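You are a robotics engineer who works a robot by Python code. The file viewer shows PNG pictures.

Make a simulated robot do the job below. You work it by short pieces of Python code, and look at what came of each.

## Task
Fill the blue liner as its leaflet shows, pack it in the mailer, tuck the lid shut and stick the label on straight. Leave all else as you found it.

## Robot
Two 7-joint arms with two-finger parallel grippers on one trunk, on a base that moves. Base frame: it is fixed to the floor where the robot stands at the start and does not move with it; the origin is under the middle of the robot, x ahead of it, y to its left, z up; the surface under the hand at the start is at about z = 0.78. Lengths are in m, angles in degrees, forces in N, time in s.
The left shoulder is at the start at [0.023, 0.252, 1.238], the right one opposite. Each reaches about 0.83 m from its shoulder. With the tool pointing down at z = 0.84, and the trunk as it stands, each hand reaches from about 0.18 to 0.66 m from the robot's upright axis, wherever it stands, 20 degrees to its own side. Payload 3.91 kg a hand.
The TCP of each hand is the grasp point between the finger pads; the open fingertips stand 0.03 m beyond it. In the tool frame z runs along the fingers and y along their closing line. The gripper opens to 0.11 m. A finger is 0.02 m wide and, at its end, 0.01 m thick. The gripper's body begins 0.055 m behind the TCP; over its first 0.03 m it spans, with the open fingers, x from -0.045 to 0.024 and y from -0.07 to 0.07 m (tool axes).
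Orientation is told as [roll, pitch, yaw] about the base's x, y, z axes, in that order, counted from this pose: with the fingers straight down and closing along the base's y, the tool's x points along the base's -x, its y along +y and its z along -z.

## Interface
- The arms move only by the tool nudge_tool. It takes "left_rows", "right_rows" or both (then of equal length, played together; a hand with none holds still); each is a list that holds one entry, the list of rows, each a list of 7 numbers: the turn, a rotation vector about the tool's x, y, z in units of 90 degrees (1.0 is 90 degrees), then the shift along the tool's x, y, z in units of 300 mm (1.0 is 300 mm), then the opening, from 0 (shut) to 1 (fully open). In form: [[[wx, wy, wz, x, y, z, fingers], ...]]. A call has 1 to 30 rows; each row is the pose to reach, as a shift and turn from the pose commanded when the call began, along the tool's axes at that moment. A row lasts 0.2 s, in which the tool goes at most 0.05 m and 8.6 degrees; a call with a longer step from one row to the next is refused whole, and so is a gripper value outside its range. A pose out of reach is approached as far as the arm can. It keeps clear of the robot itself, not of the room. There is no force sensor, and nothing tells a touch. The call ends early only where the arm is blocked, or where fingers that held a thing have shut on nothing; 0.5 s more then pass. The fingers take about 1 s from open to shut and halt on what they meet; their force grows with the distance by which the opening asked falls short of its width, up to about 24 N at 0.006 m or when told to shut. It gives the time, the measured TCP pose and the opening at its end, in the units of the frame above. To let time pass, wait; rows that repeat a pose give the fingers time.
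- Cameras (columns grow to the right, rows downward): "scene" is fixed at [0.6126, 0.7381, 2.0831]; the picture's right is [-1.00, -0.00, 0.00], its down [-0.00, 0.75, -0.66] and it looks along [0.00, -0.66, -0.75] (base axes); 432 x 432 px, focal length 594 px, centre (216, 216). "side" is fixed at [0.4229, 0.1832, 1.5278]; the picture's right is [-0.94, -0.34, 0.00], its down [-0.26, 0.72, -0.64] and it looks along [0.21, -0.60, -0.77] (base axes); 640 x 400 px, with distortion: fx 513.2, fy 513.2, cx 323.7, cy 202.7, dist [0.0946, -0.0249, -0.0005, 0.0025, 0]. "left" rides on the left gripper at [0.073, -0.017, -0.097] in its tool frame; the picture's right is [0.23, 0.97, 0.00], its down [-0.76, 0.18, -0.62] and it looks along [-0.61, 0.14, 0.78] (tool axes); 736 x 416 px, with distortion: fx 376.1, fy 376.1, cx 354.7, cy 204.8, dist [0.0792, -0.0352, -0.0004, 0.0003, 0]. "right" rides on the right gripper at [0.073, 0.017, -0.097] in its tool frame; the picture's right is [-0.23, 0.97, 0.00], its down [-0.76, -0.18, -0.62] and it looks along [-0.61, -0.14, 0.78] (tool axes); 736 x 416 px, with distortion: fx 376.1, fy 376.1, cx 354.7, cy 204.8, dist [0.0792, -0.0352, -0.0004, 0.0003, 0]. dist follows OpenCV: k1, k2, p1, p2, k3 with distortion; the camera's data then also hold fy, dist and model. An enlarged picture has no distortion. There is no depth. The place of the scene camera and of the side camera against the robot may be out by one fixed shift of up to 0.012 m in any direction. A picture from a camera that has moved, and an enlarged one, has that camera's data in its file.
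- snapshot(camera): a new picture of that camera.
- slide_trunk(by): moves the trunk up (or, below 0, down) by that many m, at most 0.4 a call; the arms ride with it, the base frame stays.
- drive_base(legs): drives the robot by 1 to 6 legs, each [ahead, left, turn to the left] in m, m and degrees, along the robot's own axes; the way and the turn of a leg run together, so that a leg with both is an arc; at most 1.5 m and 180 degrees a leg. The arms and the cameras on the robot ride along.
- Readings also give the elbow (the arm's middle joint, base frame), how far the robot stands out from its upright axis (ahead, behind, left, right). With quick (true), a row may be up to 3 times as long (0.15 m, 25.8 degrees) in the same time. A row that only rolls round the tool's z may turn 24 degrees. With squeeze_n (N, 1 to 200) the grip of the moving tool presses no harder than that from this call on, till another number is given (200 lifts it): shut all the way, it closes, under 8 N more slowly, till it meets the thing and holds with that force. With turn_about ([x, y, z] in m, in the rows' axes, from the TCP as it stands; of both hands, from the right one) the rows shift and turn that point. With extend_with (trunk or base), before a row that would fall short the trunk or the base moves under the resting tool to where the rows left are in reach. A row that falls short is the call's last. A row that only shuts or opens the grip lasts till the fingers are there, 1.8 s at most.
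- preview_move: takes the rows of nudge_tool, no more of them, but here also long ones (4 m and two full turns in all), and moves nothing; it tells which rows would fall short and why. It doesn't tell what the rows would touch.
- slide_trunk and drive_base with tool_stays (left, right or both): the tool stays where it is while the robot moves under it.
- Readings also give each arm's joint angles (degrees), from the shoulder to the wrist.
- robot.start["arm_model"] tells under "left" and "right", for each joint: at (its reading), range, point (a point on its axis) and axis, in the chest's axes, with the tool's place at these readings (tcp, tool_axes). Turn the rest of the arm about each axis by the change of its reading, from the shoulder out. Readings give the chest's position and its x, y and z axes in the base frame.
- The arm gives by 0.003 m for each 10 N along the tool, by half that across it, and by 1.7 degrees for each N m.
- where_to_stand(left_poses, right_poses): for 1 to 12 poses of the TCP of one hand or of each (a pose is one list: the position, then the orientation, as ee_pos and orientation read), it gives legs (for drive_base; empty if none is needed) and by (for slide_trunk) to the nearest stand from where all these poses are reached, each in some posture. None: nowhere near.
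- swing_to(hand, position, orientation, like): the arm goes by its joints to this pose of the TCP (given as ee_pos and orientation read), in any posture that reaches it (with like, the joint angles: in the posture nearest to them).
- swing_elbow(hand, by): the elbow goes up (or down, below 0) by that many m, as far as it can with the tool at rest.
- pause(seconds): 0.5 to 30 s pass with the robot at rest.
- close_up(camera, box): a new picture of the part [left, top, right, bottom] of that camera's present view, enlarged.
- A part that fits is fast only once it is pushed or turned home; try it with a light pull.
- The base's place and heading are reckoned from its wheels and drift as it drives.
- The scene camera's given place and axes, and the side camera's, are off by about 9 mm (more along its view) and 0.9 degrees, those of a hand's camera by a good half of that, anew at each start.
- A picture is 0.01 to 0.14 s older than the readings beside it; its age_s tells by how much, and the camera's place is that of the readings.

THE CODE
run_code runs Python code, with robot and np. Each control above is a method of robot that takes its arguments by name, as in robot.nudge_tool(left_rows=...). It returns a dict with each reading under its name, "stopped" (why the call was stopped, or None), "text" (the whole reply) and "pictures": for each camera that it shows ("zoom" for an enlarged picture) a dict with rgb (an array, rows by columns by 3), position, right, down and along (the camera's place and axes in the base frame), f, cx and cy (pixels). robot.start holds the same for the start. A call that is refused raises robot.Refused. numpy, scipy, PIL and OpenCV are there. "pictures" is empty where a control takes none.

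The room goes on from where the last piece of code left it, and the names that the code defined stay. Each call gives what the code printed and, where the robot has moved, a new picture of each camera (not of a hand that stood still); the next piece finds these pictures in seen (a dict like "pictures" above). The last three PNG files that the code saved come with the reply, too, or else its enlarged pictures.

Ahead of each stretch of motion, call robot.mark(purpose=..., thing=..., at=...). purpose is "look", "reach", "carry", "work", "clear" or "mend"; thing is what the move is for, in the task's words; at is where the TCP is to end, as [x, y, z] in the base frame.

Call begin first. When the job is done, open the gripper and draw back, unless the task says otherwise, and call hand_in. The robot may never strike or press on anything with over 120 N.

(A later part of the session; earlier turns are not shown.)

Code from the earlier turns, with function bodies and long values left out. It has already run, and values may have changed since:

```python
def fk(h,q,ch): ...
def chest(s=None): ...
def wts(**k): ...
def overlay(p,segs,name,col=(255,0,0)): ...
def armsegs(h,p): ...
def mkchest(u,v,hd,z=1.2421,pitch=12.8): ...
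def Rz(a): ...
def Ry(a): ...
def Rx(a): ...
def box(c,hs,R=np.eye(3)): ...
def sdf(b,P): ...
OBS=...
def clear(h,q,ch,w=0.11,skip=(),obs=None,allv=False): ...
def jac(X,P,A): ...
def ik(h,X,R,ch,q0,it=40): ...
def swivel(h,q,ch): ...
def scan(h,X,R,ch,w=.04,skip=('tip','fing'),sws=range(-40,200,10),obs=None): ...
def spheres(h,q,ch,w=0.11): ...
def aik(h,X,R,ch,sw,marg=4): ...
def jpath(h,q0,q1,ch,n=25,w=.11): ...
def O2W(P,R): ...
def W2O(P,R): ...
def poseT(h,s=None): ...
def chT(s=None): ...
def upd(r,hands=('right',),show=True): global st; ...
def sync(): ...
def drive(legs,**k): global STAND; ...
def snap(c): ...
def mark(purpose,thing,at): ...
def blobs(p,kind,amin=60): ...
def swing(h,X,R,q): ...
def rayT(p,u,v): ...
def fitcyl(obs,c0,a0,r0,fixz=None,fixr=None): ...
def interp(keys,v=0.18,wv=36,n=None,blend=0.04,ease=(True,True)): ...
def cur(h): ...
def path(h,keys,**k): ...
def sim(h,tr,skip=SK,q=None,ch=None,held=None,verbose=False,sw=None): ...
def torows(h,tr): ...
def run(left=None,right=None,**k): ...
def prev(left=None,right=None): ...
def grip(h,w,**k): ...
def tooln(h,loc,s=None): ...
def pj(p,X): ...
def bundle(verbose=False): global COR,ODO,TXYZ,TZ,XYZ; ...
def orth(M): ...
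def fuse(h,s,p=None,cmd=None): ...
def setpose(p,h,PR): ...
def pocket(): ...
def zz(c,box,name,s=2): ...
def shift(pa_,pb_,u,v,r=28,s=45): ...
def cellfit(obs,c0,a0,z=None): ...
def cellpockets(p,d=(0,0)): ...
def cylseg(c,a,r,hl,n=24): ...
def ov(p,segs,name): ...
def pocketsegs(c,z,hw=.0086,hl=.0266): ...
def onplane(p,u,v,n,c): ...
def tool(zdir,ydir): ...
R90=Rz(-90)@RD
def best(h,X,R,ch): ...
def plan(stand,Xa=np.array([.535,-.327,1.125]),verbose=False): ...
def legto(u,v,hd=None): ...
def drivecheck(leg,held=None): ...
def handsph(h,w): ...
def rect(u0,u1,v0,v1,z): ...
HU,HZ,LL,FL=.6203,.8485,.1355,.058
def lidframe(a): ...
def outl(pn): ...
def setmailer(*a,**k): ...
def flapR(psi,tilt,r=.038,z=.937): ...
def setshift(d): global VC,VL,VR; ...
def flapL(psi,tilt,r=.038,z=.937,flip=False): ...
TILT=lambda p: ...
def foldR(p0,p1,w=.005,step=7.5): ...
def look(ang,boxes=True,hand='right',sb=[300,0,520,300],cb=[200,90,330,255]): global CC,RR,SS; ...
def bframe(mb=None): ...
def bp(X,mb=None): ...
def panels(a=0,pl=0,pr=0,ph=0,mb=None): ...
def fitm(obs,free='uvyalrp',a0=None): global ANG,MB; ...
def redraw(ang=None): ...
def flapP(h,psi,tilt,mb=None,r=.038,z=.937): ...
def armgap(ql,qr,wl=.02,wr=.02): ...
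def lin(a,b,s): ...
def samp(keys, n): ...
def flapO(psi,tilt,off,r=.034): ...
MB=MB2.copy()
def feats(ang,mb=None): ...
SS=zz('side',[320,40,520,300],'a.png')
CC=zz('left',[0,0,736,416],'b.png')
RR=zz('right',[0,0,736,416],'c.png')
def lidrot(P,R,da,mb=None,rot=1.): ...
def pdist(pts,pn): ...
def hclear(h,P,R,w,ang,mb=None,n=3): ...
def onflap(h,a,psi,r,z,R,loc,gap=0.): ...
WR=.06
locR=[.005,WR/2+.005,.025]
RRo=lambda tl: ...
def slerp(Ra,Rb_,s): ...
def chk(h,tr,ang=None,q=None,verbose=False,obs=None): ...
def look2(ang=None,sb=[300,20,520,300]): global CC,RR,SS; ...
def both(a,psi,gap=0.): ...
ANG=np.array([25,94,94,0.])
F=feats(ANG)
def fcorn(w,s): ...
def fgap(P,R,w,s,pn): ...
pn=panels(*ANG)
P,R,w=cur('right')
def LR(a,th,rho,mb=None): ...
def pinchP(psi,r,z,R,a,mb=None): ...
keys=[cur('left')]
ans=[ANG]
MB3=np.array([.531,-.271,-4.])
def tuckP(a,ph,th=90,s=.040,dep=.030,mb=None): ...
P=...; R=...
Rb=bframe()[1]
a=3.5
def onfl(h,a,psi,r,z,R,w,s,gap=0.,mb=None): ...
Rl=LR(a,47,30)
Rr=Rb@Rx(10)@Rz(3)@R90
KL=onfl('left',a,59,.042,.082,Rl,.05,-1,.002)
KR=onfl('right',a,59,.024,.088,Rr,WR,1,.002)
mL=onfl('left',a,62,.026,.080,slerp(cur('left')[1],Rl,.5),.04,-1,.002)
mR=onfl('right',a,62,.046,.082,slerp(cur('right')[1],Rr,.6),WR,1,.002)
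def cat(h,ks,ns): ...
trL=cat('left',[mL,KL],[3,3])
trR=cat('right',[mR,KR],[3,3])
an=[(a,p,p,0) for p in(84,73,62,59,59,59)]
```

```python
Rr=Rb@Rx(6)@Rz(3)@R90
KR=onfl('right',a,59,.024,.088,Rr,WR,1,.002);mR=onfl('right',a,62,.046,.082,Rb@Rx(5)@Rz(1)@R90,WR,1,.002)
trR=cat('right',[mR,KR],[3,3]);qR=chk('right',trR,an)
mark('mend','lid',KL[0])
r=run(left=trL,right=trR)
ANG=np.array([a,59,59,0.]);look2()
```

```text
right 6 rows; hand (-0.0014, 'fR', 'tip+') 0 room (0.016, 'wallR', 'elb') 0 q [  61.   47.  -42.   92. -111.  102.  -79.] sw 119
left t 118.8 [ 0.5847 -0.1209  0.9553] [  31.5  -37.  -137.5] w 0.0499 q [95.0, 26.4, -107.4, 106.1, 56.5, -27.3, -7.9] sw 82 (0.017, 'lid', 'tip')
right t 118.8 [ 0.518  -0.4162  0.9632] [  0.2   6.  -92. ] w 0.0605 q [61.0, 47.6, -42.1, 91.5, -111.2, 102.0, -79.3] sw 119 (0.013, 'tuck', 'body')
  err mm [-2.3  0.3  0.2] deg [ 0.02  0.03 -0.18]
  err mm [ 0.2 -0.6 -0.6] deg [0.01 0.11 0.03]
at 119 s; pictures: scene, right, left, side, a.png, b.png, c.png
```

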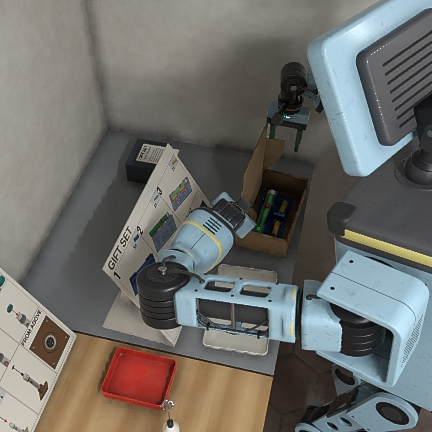

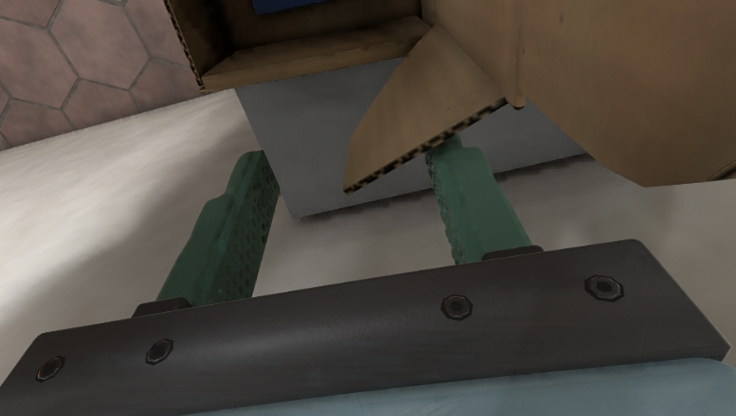

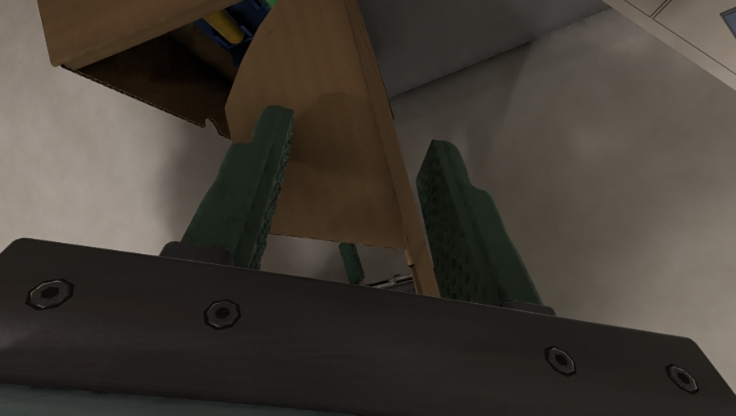

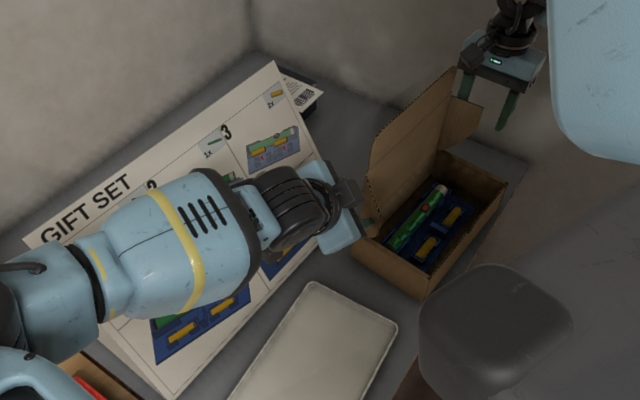

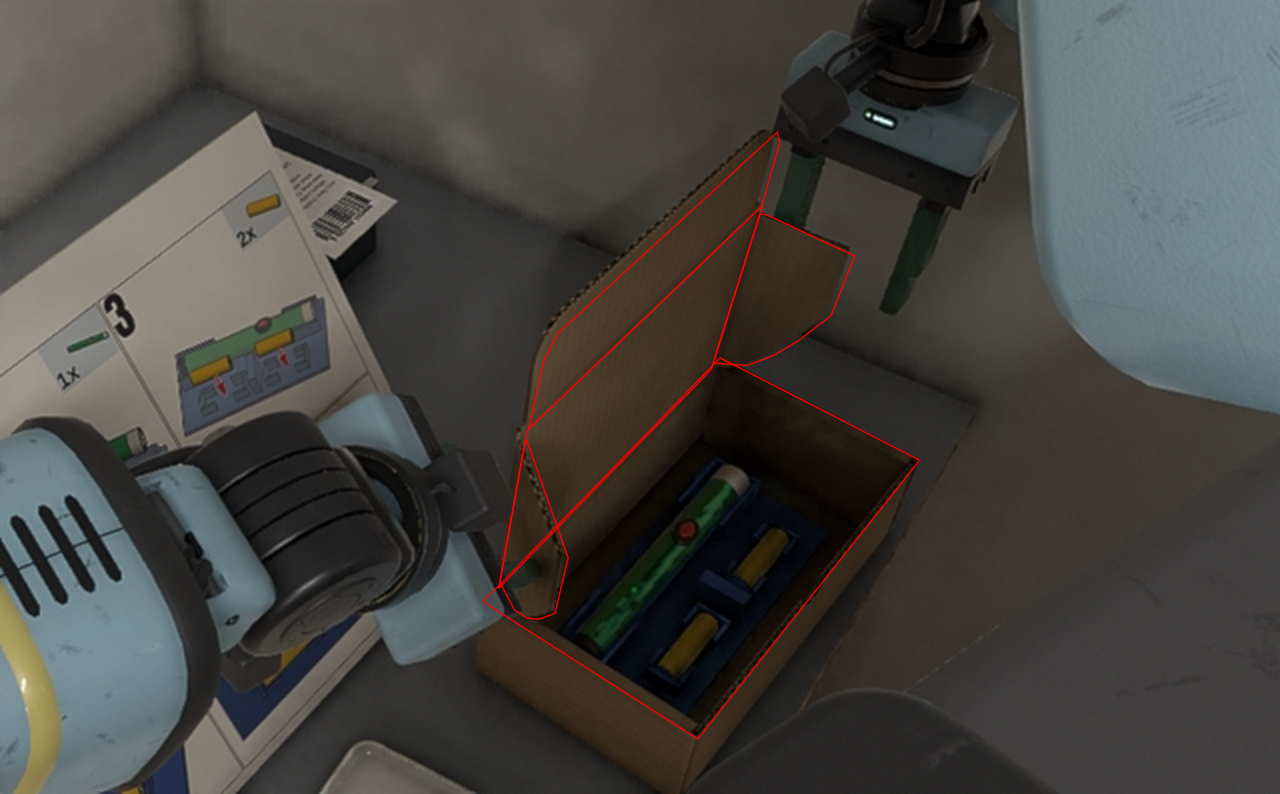

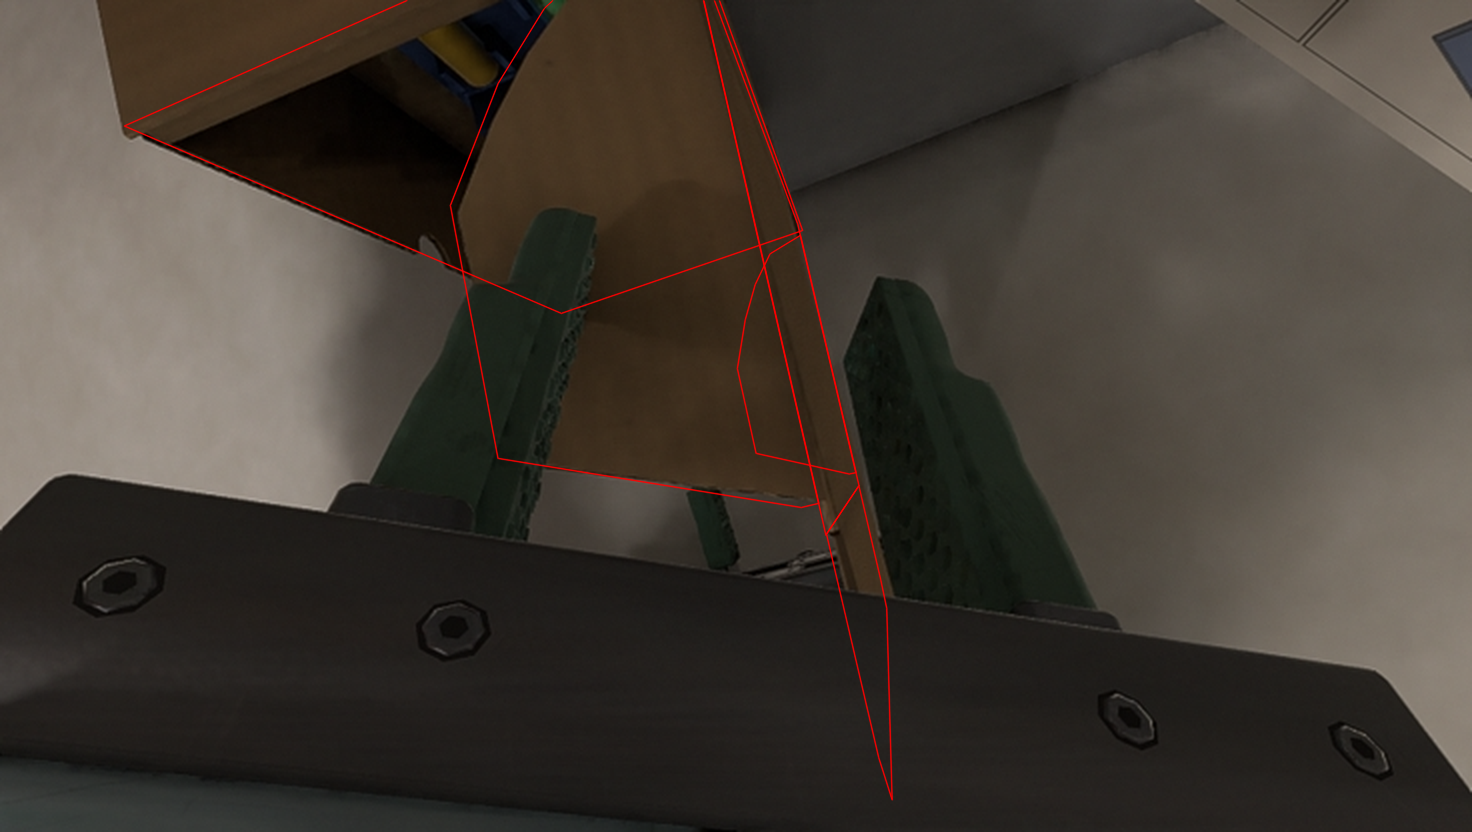

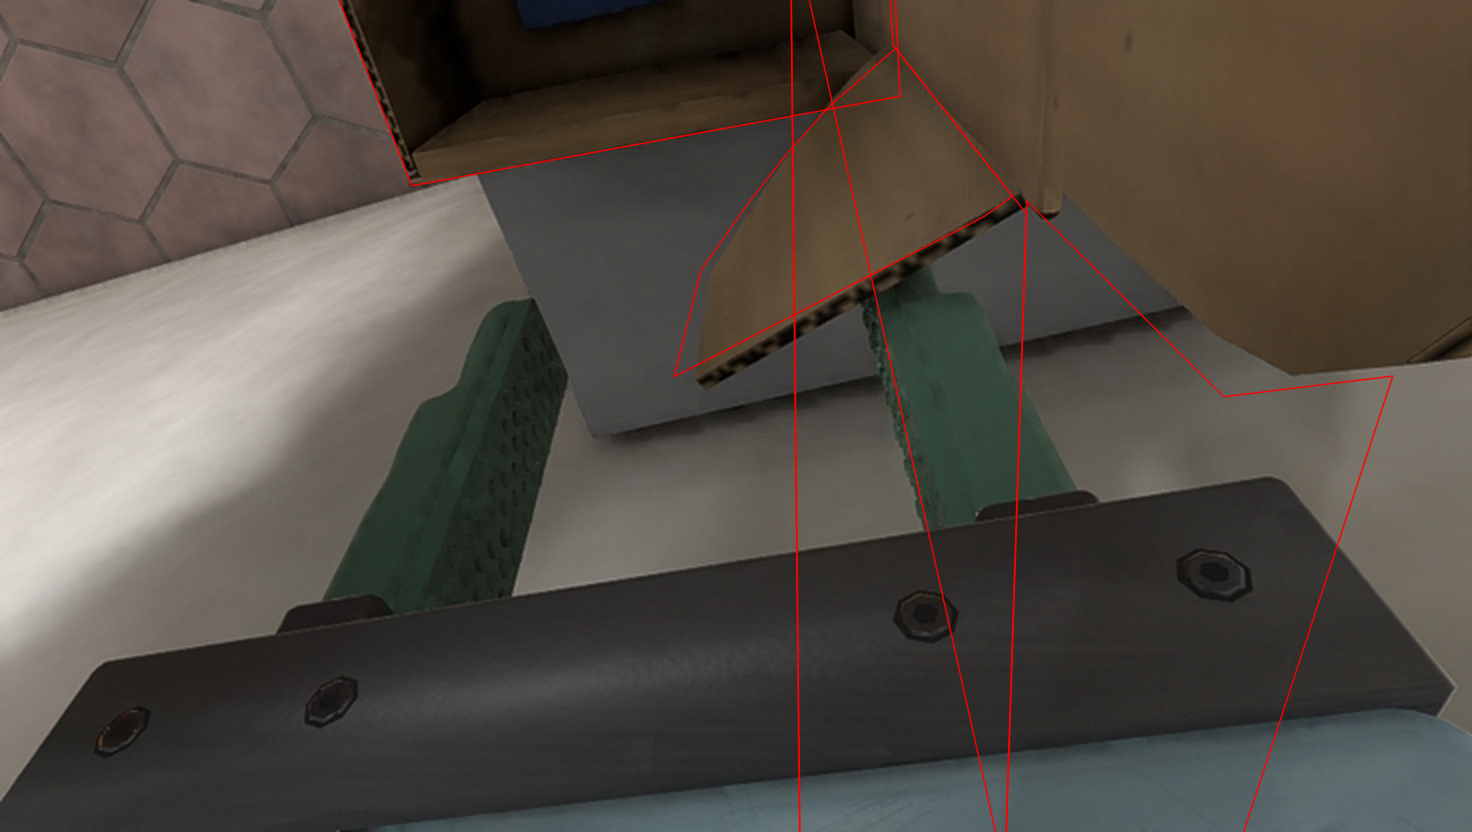

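```python
a=2.3;trL=[];trR=[];an=[]
R_0=cur('left')[1];R_1=LR(a,58,0)
for psi in(62,70,80,90,100,110,120,130,140,150,159,167,174):
    R=slerp(R_0,R_1,np.clip((psi-92)/(150-92),0,1));r_=.042-.004*np.clip((psi-120)/50,0,1)
    K=pinchP(psi,r_,.082,R,a)
    if psi<100: K=onfl('left',a,psi,r_,.082,R,max(K[2]+.003,.05),-1)
    trL.append(K);pr=np.interp(psi,[59,110,135,174],[59,88,88,68]);an.append((a,psi,pr,0))
    trR.append(onfl('right',a,pr,.024,.088,Rb@Rx(np.interp(pr,[59,88],[6,12]))@Rz(3)@R90,WR,1))
print([round(k[2],4) for k in trL])
trL.append((*trL[-1][:2],0.));trR.append(trR[-1]);an.append(an[-1])
qL=chk('left',trL,an,verbose=True);qR=chk('right',trR,an);print(hclear('right',*trR[6],an[6]))
```

```text
[0.05, 0.05, np.float64(0.0523), np.float64(0.0542), np.float64(0.0488), np.float64(0.0451), np.float64(0.041), np.float64(0.0357), np.float64(0.0299), np.float64(0.0238), np.float64(0.0183), np.float64(0.0131), np.float64(0.0084)]
0 [ 0.586 -0.124  0.956] [  95.   26. -107.  106.   56.  -28.   -7.] 82 (0.0016, 'fL', 'tip-') (0.079, 'tall', 'elb') 0
1 [ 0.582 -0.128  0.955] [  94.   25. -107.  105.   55.  -28.   -7.] 83 (0.0024, 'fL', 'tip-') (0.08, 'tall', 'elb') 0
2 [ 0.579 -0.135  0.955] [  94.   24. -106.  105.   55.  -29.   -6.] 83 (0.003, 'fL', 'tip-') (0.084, 'tall', 'elb') 0
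3 [ 0.578 -0.142  0.955] [  94.   23. -106.  104.   55.  -29.   -6.] 84 (0.0035, 'fL', 'tip-') (0.089, 'tall', 'elb') 0
4 [ 0.576 -0.146  0.952] [  92.   23. -104.  103.   54.  -28.   -3.] 86 (0.0017, 'lid', 'fing+') (0.082, 'tall', 'elb') 0
5 [ 0.575 -0.151  0.949] [  89.   23. -103.  102.   54.  -27.   -0.] 88 (0.0014, 'lid', 'fing+') (0.074, 'tall', 'elb') 0
6 [ 0.576 -0.156  0.946] [  86.   23. -101.  101.   54.  -26.    3.] 90 (0.0012, 'lid', 'fing+') (0.067, 'tall', 'elb') 0
7 [ 0.577 -0.16   0.943] [ 84.  23. -99. 100.  54. -25.   6.] 93 (0.0009, 'lid', 'fing+') (0.06, 'tall', 'elb') 0
8 [ 0.578 -0.163  0.941] [ 81.  23. -96.  99.  53. -24.   9.] 95 (0.0005, 'lid', 'fing+') (0.055, 'tall', 'elb') 0
9 [ 0.58  -0.166  0.939] [ 79.  23. -94.  98.  53. -23.  12.] 98 (0.0, 'lid', 'fing+') (0.051, 'tall', 'elb') 0
10 [ 0.583 -0.169  0.94 ] [ 79.  23. -94.  97.  54. -22.  12.] 97 (0.0, 'lid', 'fing+') (0.054, 'tall', 'elb') 0
11 [ 0.585 -0.172  0.942] [ 80.  22. -95.  96.  55. -22.  11.] 97 (0.0, 'lid', 'fing+') (0.057, 'tall', 'elb') 0
12 [ 0.587 -0.174  0.944] [ 80.  22. -95.  96.  56. -22.  11.] 96 (0.0, 'lid', 'fing+') (0.06, 'tall', 'elb') 0
13 [ 0.587 -0.174  0.944] [ 80.  22. -95.  96.  56. -22.  11.] 96 (-0.0042, 'lid', 'fing+') (0.06, 'tall', 'elb') 0
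left 14 rows; hand (-0.0042, 'lid', 'fing+') 13 room (0.051, 'tall', 'elb') 9 q [ 80.  22. -95.  96.  56. -22.  11.] sw 96
right 14 rows; hand (0.001, 'fR', 'tip+') 5 room (0.022, 'wallR', 'elb') 2 q [  60.   48.  -41.   92. -110.  102.  -79.] sw 119
[(0.001, 'fR', 'tip+'), (0.0103, 'tuck', 'body+'), (0.0153, 'lid', 'fing+')]
at 119 s; pictures: none, as the robot has not moved
```

```python
mark('work','lid',trL[-1][0])
r=run(left=trL,right=trR)
ANG=np.array([a,174,68,0.]);look2()
```

```text
left t 126.9 [ 0.586  -0.1728  0.9432] [  4.1 -57.9 -98.5] w 0.0079 q [79.9, 22.1, -94.4, 96.2, 56.0, -22.4, 10.3] sw 97 (-0.008, 'fL', 'fing')
right t 126.9 [ 0.5165 -0.4133  0.9639] [  0.5   8.  -92.3] w 0.0605 q [60.3, 47.9, -41.4, 91.6, -109.4, 101.5, -79.0] sw 119 (0.011, 'tuck', 'body')
  err mm [-0.9  1.4 -0.8] deg [0.04 0.12 0.01]
  err mm [-0.1 -1.8  0.3] deg [ 0.15 -0.09 -0.31]
at 127 s; pictures: scene, right, left, side, a.png, b.png, c.png
```

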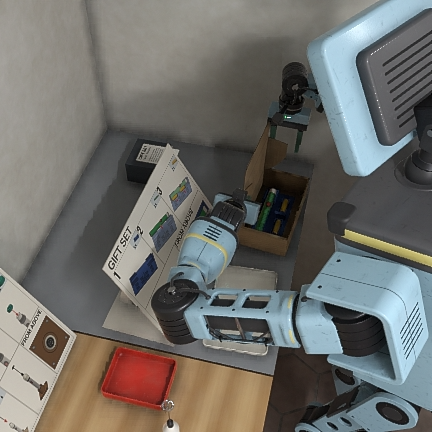

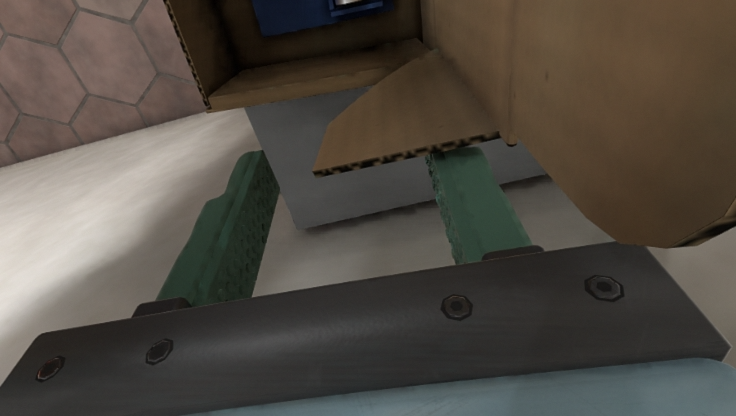

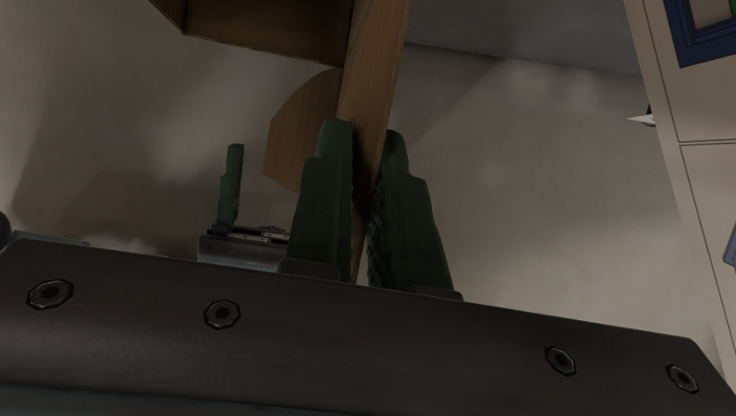

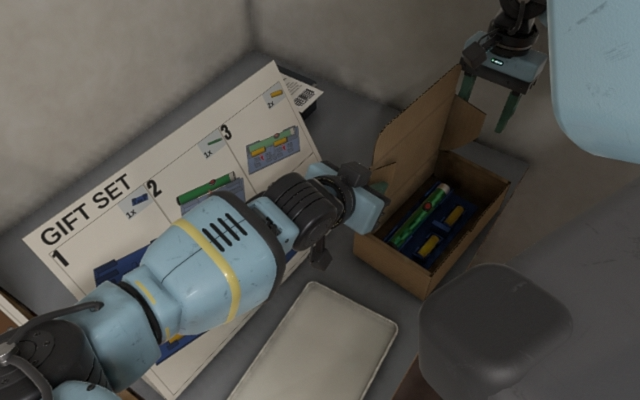

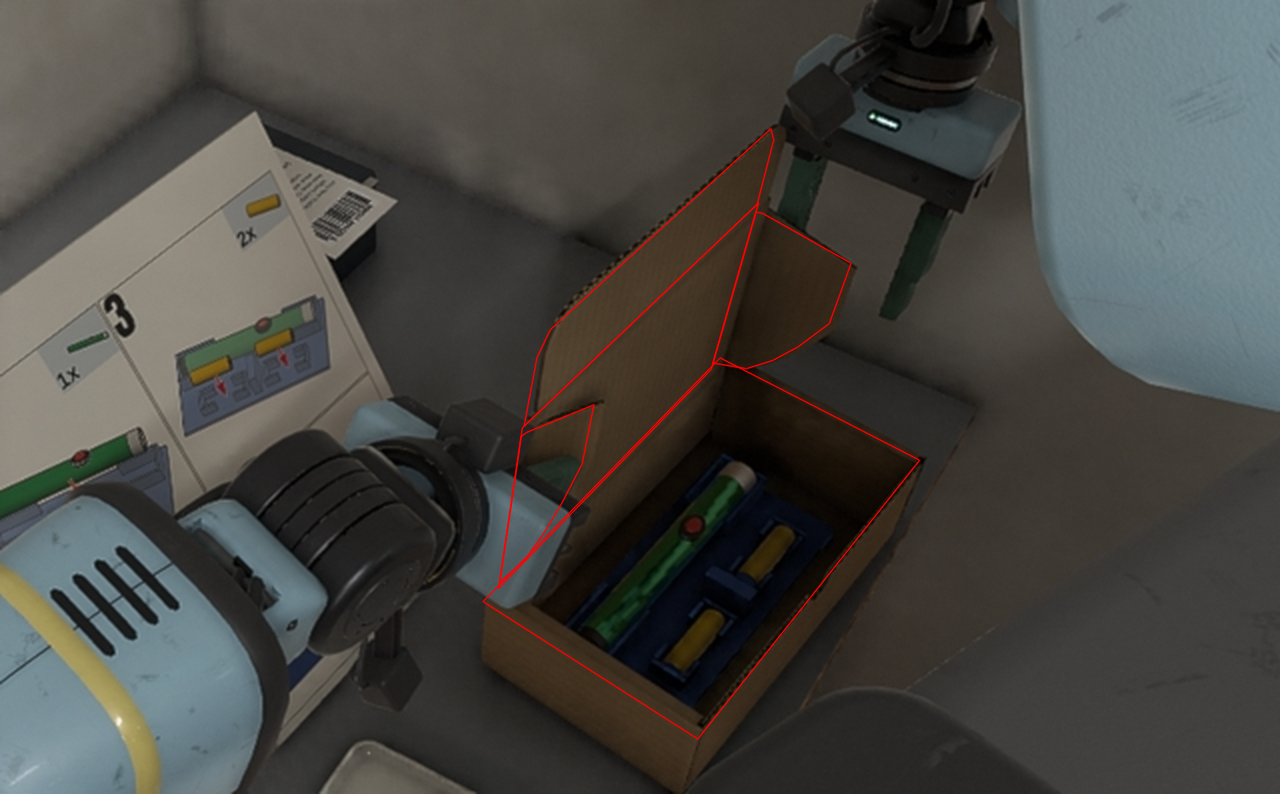

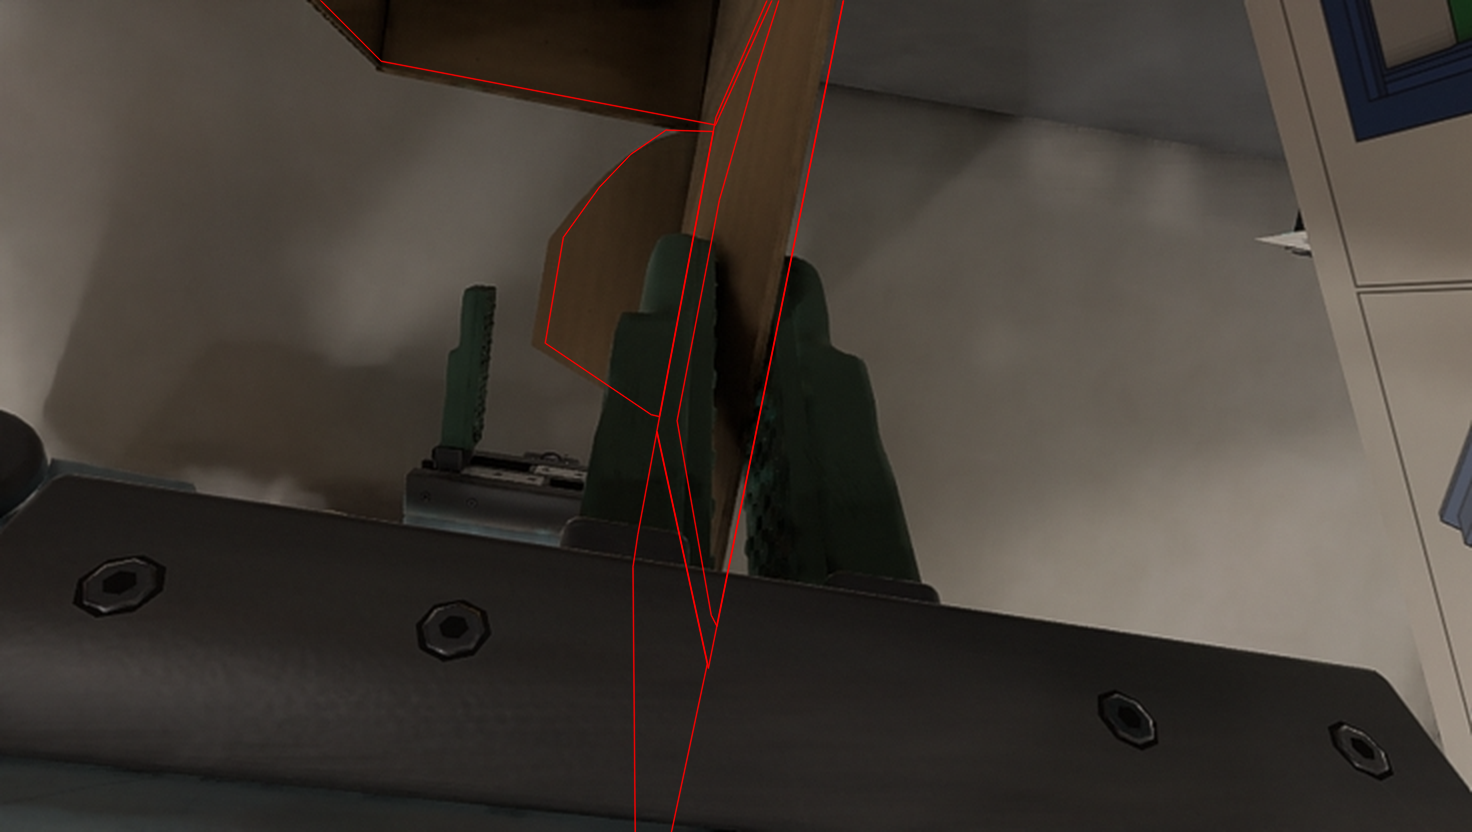

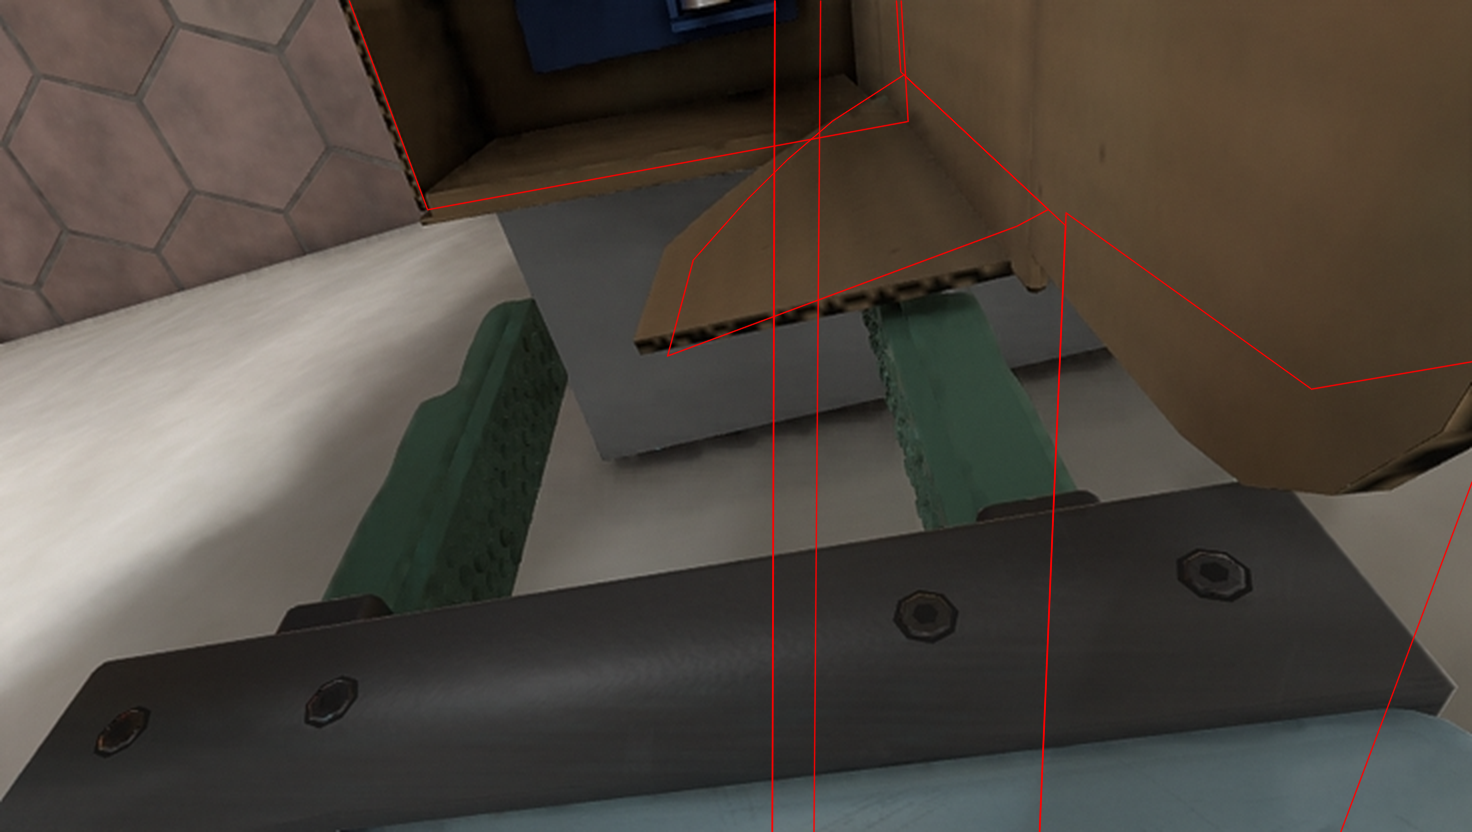

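```python
fitm([('FLt',SS,701,729),('FRt',SS,922,458),('BLb',SS,482,661),('tR',SS,770,127),('fLt',SS,603,403),('fRt',SS,856,267),
('FRt',CC,378,69),('fRt',CC,532,344),('FRt',RR,424,224),('fRt',RR,637,347),('fRc',RR,1012,269),('crR',RR,1040,284)],free='uvyalr')
P,R,w=cur('left');O,Rl,_=panels(*ANG)['lid'];print('tip in lid',np.round(Rl.T@(P+.03*R[:,2]-O),4))
d=np.array([.020,.006,0])
trL=path('left',[(P+d,R,0.)],v=.03);Pr,Rr,_=cur('right');trR=path('right',[(Pr+d,Rr,WR)],n=len(trL))
mark('mend','mailer',P+d)
r=run(left=trL,right=trR)
MB=MB+np.r_[d[:2],0];look2()
```

```text
MB [ 0.5142 -0.2761 -5.8735] a,pl,pr,ph [  1.9 169.9  76.    0. ] [1.7 2.2 0.2 4.  1.1 0.6 2.4 1.4 0.1 0.4 0.2 1.6]
tip in lid [-0.0035  0.0834  0.0798]
left t 128.3 [ 0.6063 -0.1665  0.9451] [  3.8 -58.  -98.3] w 0.0076 q [84.3, 22.6, -99.3, 93.5, 63.9, -17.3, 6.1] sw 91 (-0.0, 'fL', 'fing')
right t 128.3 [ 0.5354 -0.407   0.963 ] [  0.4   8.  -92.3] w 0.0601 q [62.6, 44.6, -42.9, 87.8, -110.8, 101.7, -79.5] sw 120 (-0.002, 'tuck', 'body')
  err mm [-0.6  1.6  1.1] deg [-0.03  0.29 -0.05]
  err mm [-1.2 -1.5 -0.6] deg [ 0.15  0.01 -0.3 ]
at 128 s; pictures: scene, right, left, side, a.png, b.png, c.png
```

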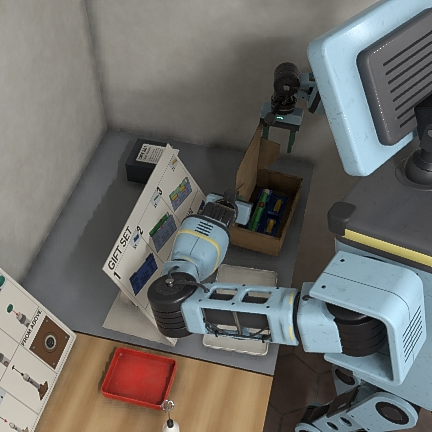

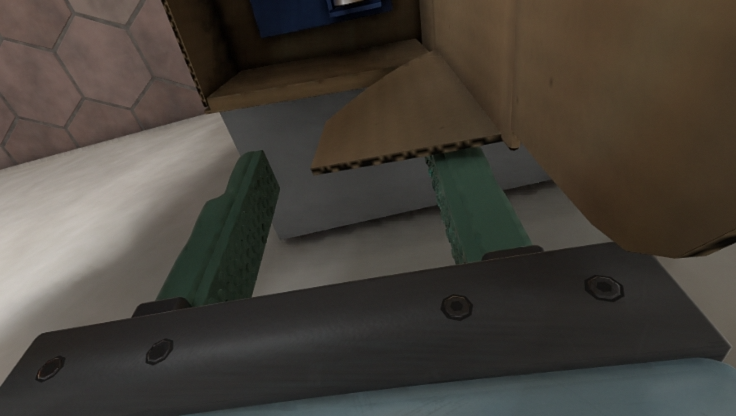

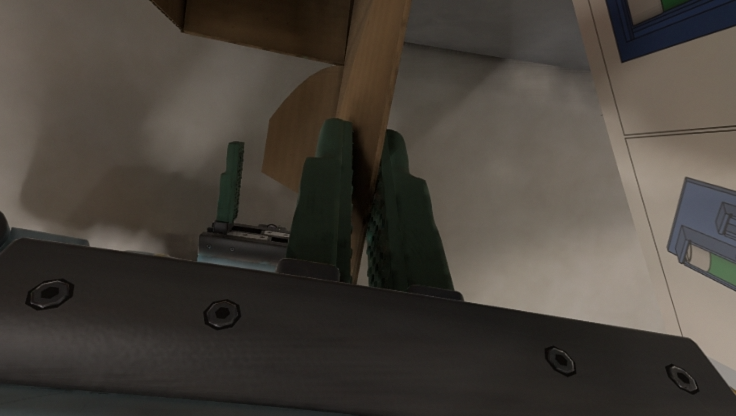

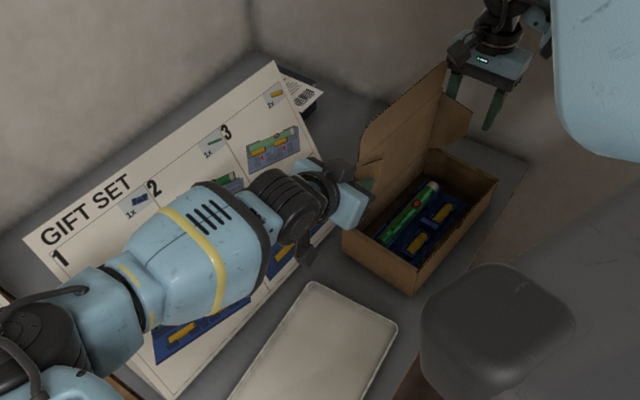

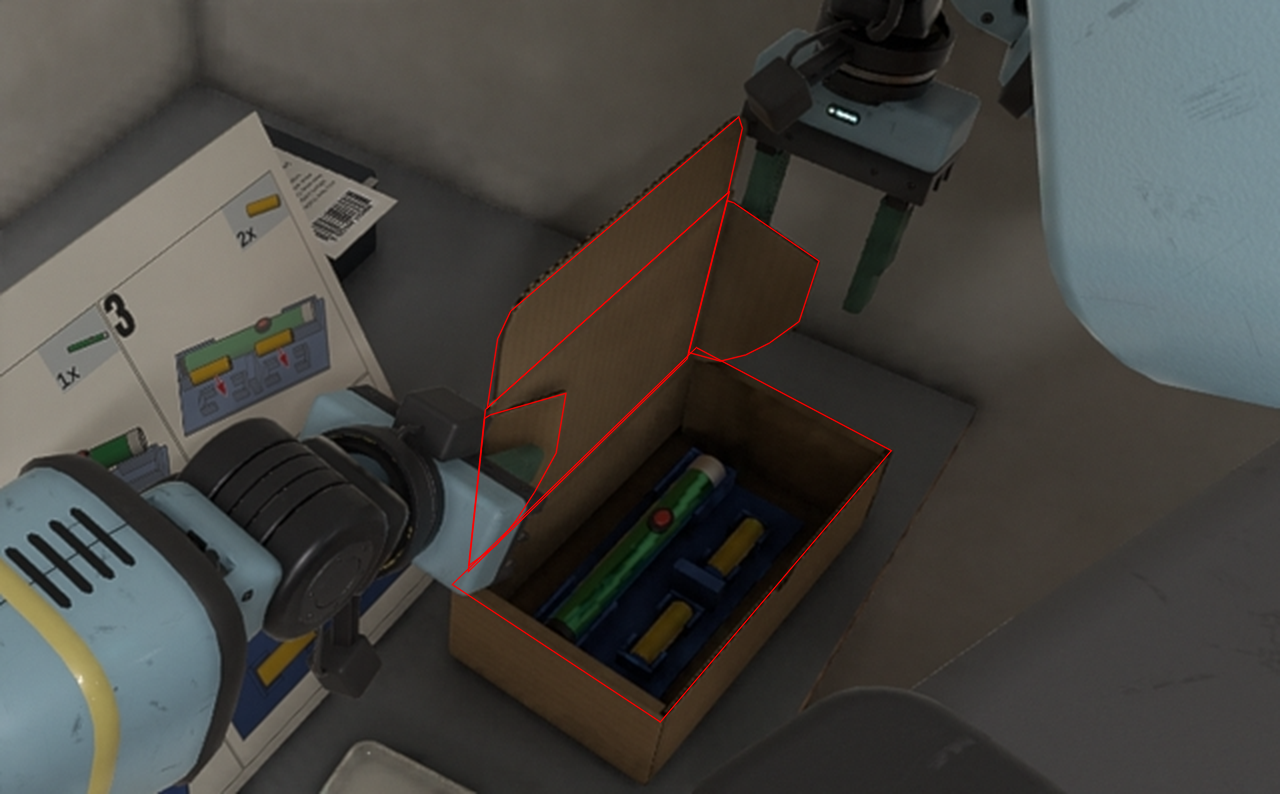

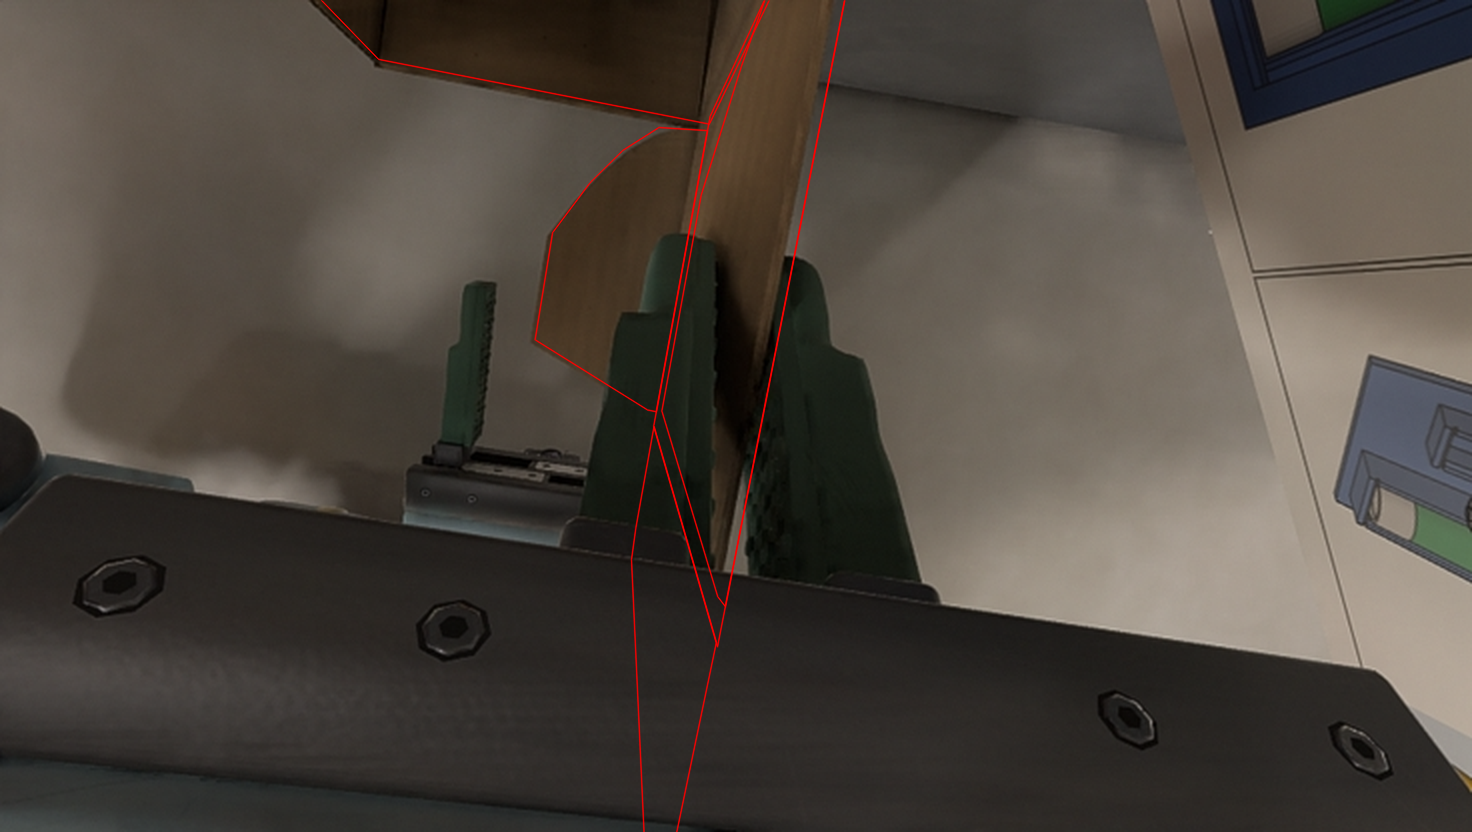

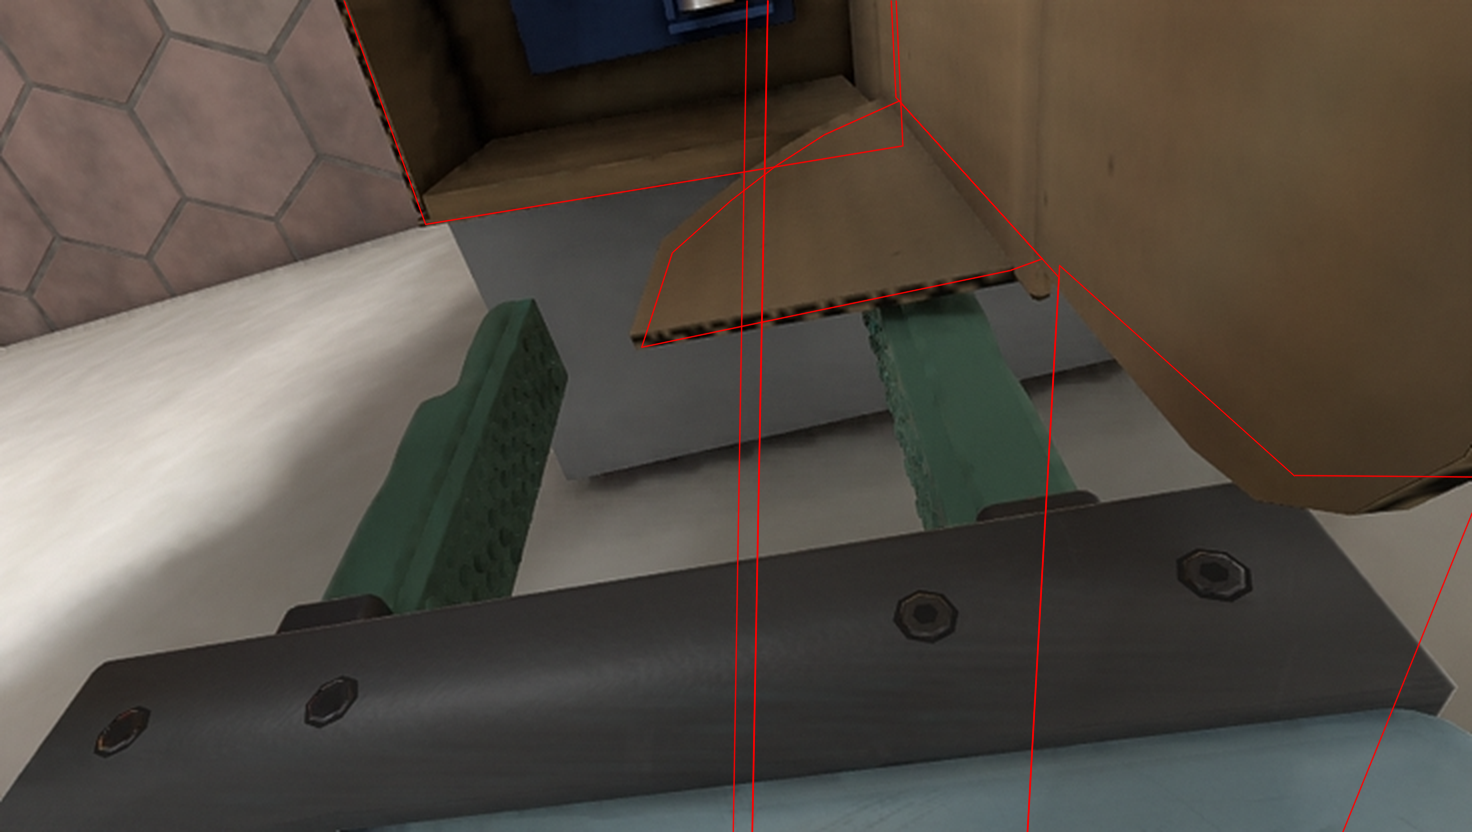

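```python
Rb=bframe()[1];A0=1.9;PG,RG,_=cur('left');print(HZ,LL,FL)
def Lpose(a,dz=0.):
    P,R=lidrot(PG,RG,a-A0);return P+[0,0,dz],R,0.
seq=[(A0,82,-.0005),(A0,89,-.001),(3,94,-.0015),(7,95,-.002),(13,95,-.002),(19,95,-.002),(25,95,-.002),(31,95,-.002),(37,95,-.002),(43,94,-.002),(49,93,-.002),(54,91,-.002),(57,89,-.002)]
trL=[Lpose(a,dz) for a,p,dz in seq];trR=[onfl('right',a,p,.024,.088,Rb@Rx(np.interp(p if a<5 else 94,[76,94],[8,14]))@Rz(3)@R90,WR,1) for a,p,dz in seq];an=[(a,172,p,0) for a,p,_ in seq]
qL=chk('left',trL+[Lpose(64),Lpose(72)],an+[(64,172,90,0),(72,172,90,0)],verbose=True);qR=chk('right',trR,an,verbose=True)
print([hclear('left',*Lpose(a),(a,172,90,104),n=5)[2:] for a in(57,64,72)]);print([hclear('right',*k,b)[1] for k,b in zip(trR,an)])
prev(left=trL+[Lpose(64),Lpose(72)])
```

```text
0.8485 0.1355 0.058
0 [ 0.607 -0.168  0.944] [ 84.  22. -99.  93.  63. -17.   6.] 91 (-0.0055, 'lid', 'fing+') (0.064, 'tall', 'elb') 0
1 [ 0.607 -0.168  0.943] [ 84.  22. -99.  93.  63. -17.   6.] 91 (-0.0056, 'lid', 'fing+') (0.064, 'tall', 'elb') 0
2 [ 0.605 -0.168  0.942] [ 83.  23. -98.  94.  60. -18.   7.] 92 (-0.0056, 'lid', 'fing+') (0.06, 'tall', 'elb') 0
3 [ 0.598 -0.167  0.941] [ 79.  23. -94.  96.  50. -22.  11.] 97 (-0.0058, 'lid', 'fing+') (0.052, 'tall', 'elb') 0
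4 [ 0.589 -0.166  0.939] [ 74.  23. -90.  99.  38. -27.  13.] 102 (-0.006, 'lid', 'fing+') (0.042, 'tall', 'up') 0
5 [ 0.579 -0.165  0.936] [ 70.  23. -88. 102.  27. -30.  14.] 106 (-0.0062, 'lid', 'fing+') (0.034, 'tall', 'up') 0
6 [ 0.57  -0.164  0.932] [ 67.  23. -86. 104.  18. -33.  14.] 110 (-0.0064, 'lid', 'fing+') (0.03, 'tall', 'up') 0
7 [ 0.562 -0.164  0.927] [ 63.  22. -86. 105.   9. -36.  14.] 113 (-0.0065, 'lid', 'fing+') (0.03, 'tall', 'up') 0
8 [ 0.554 -0.163  0.921] [ 60.  22. -85. 106.   1. -37.  13.] 116 (-0.0067, 'lid', 'fing+') (0.032, 'tall', 'up') 0
9 [ 0.546 -0.162  0.914] [ 57.  21. -85. 106.  -8. -38.  12.] 119 (-0.0069, 'lid', 'fing+') (0.036, 'tall', 'up') 0
10 [ 0.54  -0.161  0.906] [ 53.  20. -85. 105. -16. -39.  11.] 122 (-0.007, 'lid', 'fing+') (0.04, 'tall', 'elb') 0
11 [ 0.535 -0.161  0.9  ] [ 51.  20. -84. 104. -23. -38.  10.] 124 (-0.007, 'lid', 'fing+') (0.043, 'tall', 'elb') 0
12 [ 0.532 -0.16   0.895] [ 49.  19. -84. 103. -28. -38.  10.] 125 (-0.007, 'lid', 'fing+') (0.044, 'tall', 'elb') 0
13 [ 0.527 -0.16   0.887] [ 46.  18. -84. 101. -38. -37.  10.] 129 (-0.0055, 'lid', 'fing+') (0.047, 'tall', 'elb') 0
14 [ 0.522 -0.159  0.874] [ 42.  17. -83.  97. -51. -36.  12.] 132 (-0.0055, 'lid', 'fing+') (0.042, 'table', 'body') 0
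left 15 rows; hand (-0.007, 'lid', 'fing+') 10 room (0.03, 'tall', 'up') 6 q [ 42.  17. -83.  97. -51. -36.  12.] sw 132
0 [ 0.531 -0.406  0.963] [  62.   45.  -42.   88. -109.  101.  -79.] 120 (0.0013, 'fR', 'tip+') (0.028, 'wallR', 'elb') 0
1 [ 0.53  -0.404  0.962] [  61.   45.  -41.   88. -107.  101.  -80.] 121 (0.0009, 'fR', 'tip+') (0.024, 'wallR', 'fore') 0
2 [ 0.528 -0.402  0.961] [  60.   46.  -40.   88. -106.  101.  -80.] 121 (0.0005, 'fR', 'tip+') (0.022, 'wallR', 'fore') 0
3 [ 0.521 -0.401  0.959] [  59.   47.  -40.   89. -105.  100.  -80.] 120 (0.0004, 'fR', 'tip+') (0.022, 'wallR', 'fore') 0
4 [ 0.513 -0.4    0.955] [  57.   48.  -39.   91. -105.  100.  -79.] 119 (0.0004, 'fR', 'tip+') (0.022, 'wallR', 'fore') 0
5 [ 0.505 -0.399  0.95 ] [  56.   49.  -39.   93. -105.   99.  -79.] 118 (0.0003, 'fR', 'tip+') (0.022, 'wallR', 'fore') 0
6 [ 0.497 -0.398  0.944] [  54.   50.  -39.   94. -105.   98.  -79.] 118 (0.0003, 'fR', 'tip+') (0.021, 'wallR', 'elb') 0
7 [ 0.49  -0.397  0.938] [  53.   51.  -39.   95. -105.   97.  -79.] 117 (0.0003, 'fR', 'tip+') (0.02, 'wallR', 'elb') 0
8 [ 0.484 -0.397  0.93 ] [  51.   52.  -38.   96. -105.   96.  -79.] 116 (0.0003, 'fR', 'tip+') (0.02, 'wallR', 'elb') 0
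9 [ 0.479 -0.397  0.922] [  50.   52.  -38.   97. -105.   95.  -79.] 115 (0.0004, 'fR', 'tip+') (0.019, 'wallR', 'elb') 0
10 [ 0.475 -0.397  0.914] [  49.   53.  -39.   97. -105.   93.  -79.] 114 (0.0006, 'fR', 'tip+') (0.02, 'wallR', 'elb') 0
11 [ 0.472 -0.397  0.907] [  48.   53.  -39.   97. -105.   93.  -80.] 114 (0.0008, 'fR', 'tip+') (0.02, 'wallR', 'elb') 0
12 [ 0.47  -0.398  0.902] [  47.   53.  -39.   97. -106.   92.  -80.] 113 (0.001, 'fR', 'tip+') (0.02, 'wallR', 'elb') 0
right 13 rows; hand (0.0003, 'fR', 'tip+') 5 room (0.019, 'wallR', 'elb') 9 q [  47.   53.  -39.   97. -106.   92.  -80.] sw 113
[[(0.0164, 'tuck', 'fing-'), (0.0304, 'box', 'tip-'), (0.1919, 'fR', 'tip-')], [(0.0164, 'tuck', 'fing-'), (0.0216, 'box', 'tip-'), (0.1919, 'fR', 'tip-')], [(0.011, 'box', 'tip-'), (0.0164, 'tuck', 'fing-'), (0.1919, 'fR', 'tip-')]]
[(0.0097, 'tuck', 'body+'), (0.0106, 'tuck', 'body+'), (0.0106, 'tuck', 'body+'), (0.0096, 'tuck', 'body+'), (0.0103, 'lid', 'fing+'), (0.0082, 'lid', 'fing+'), (0.0066, 'lid', 'fing+'), (0.0057, 'lid', 'fing+'), (0.0054, 'lid', 'fing+'), (0.0059, 'lid', 'fing+'), (0.0063, 'lid', 'fing+'), (0.0066, 'lid', 'fing+'), (0.0073, 'lid', 'fing+')]
every row is in reach
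at 128 s; pictures: scene, side
```

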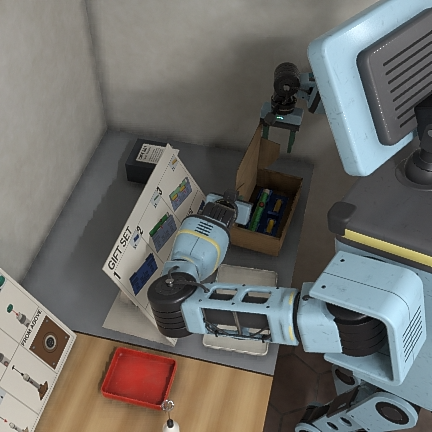

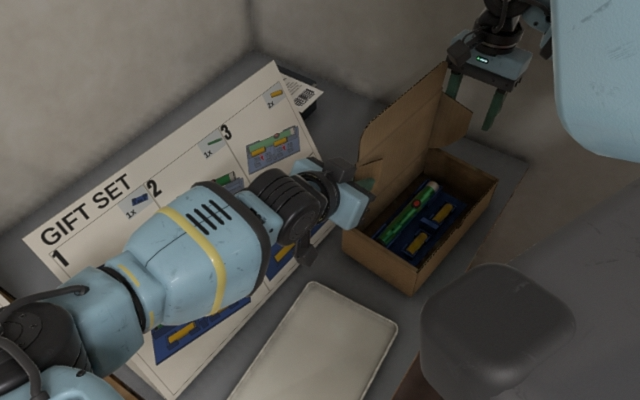

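```python
print(OBS['tall'])
mark('work','lid',trL[-1][0])
r=run(left=trL[:7],right=trR[:7])
ANG=np.array([25,170,95,0.]);look2()
```

```text
(array([0.595, 0.455, 0.92 ]), array([0.045, 0.045, 0.15 ]), array([[1., 0., 0.],
       [0., 1., 0.],
       [0., 0., 1.]]))
left t 130.3 [ 0.5707 -0.1635  0.933 ] [  42.3  -50.4 -130. ] w 0.0081 q [66.6, 22.9, -86.0, 103.9, 18.7, -33.3, 13.3] sw 110 (-0.003, 'fL', 'tip')
right t 130.3 [ 0.4974 -0.3987  0.9431] [  0.4  13.8 -93. ] w 0.0603 q [54.7, 50.0, -39.3, 93.7, -104.7, 97.9, -78.6] sw 117 (-0.008, 'fR', 'fing')
  err mm [0.5 0.9 1.4] deg [-0.15  0.01 -0.1 ]
  err mm [ 0.2 -0.6 -1. ] deg [-0.16  0.35 -0.12]
at 130 s; pictures: scene, right, left, side, a.png, b.png, c.png
```

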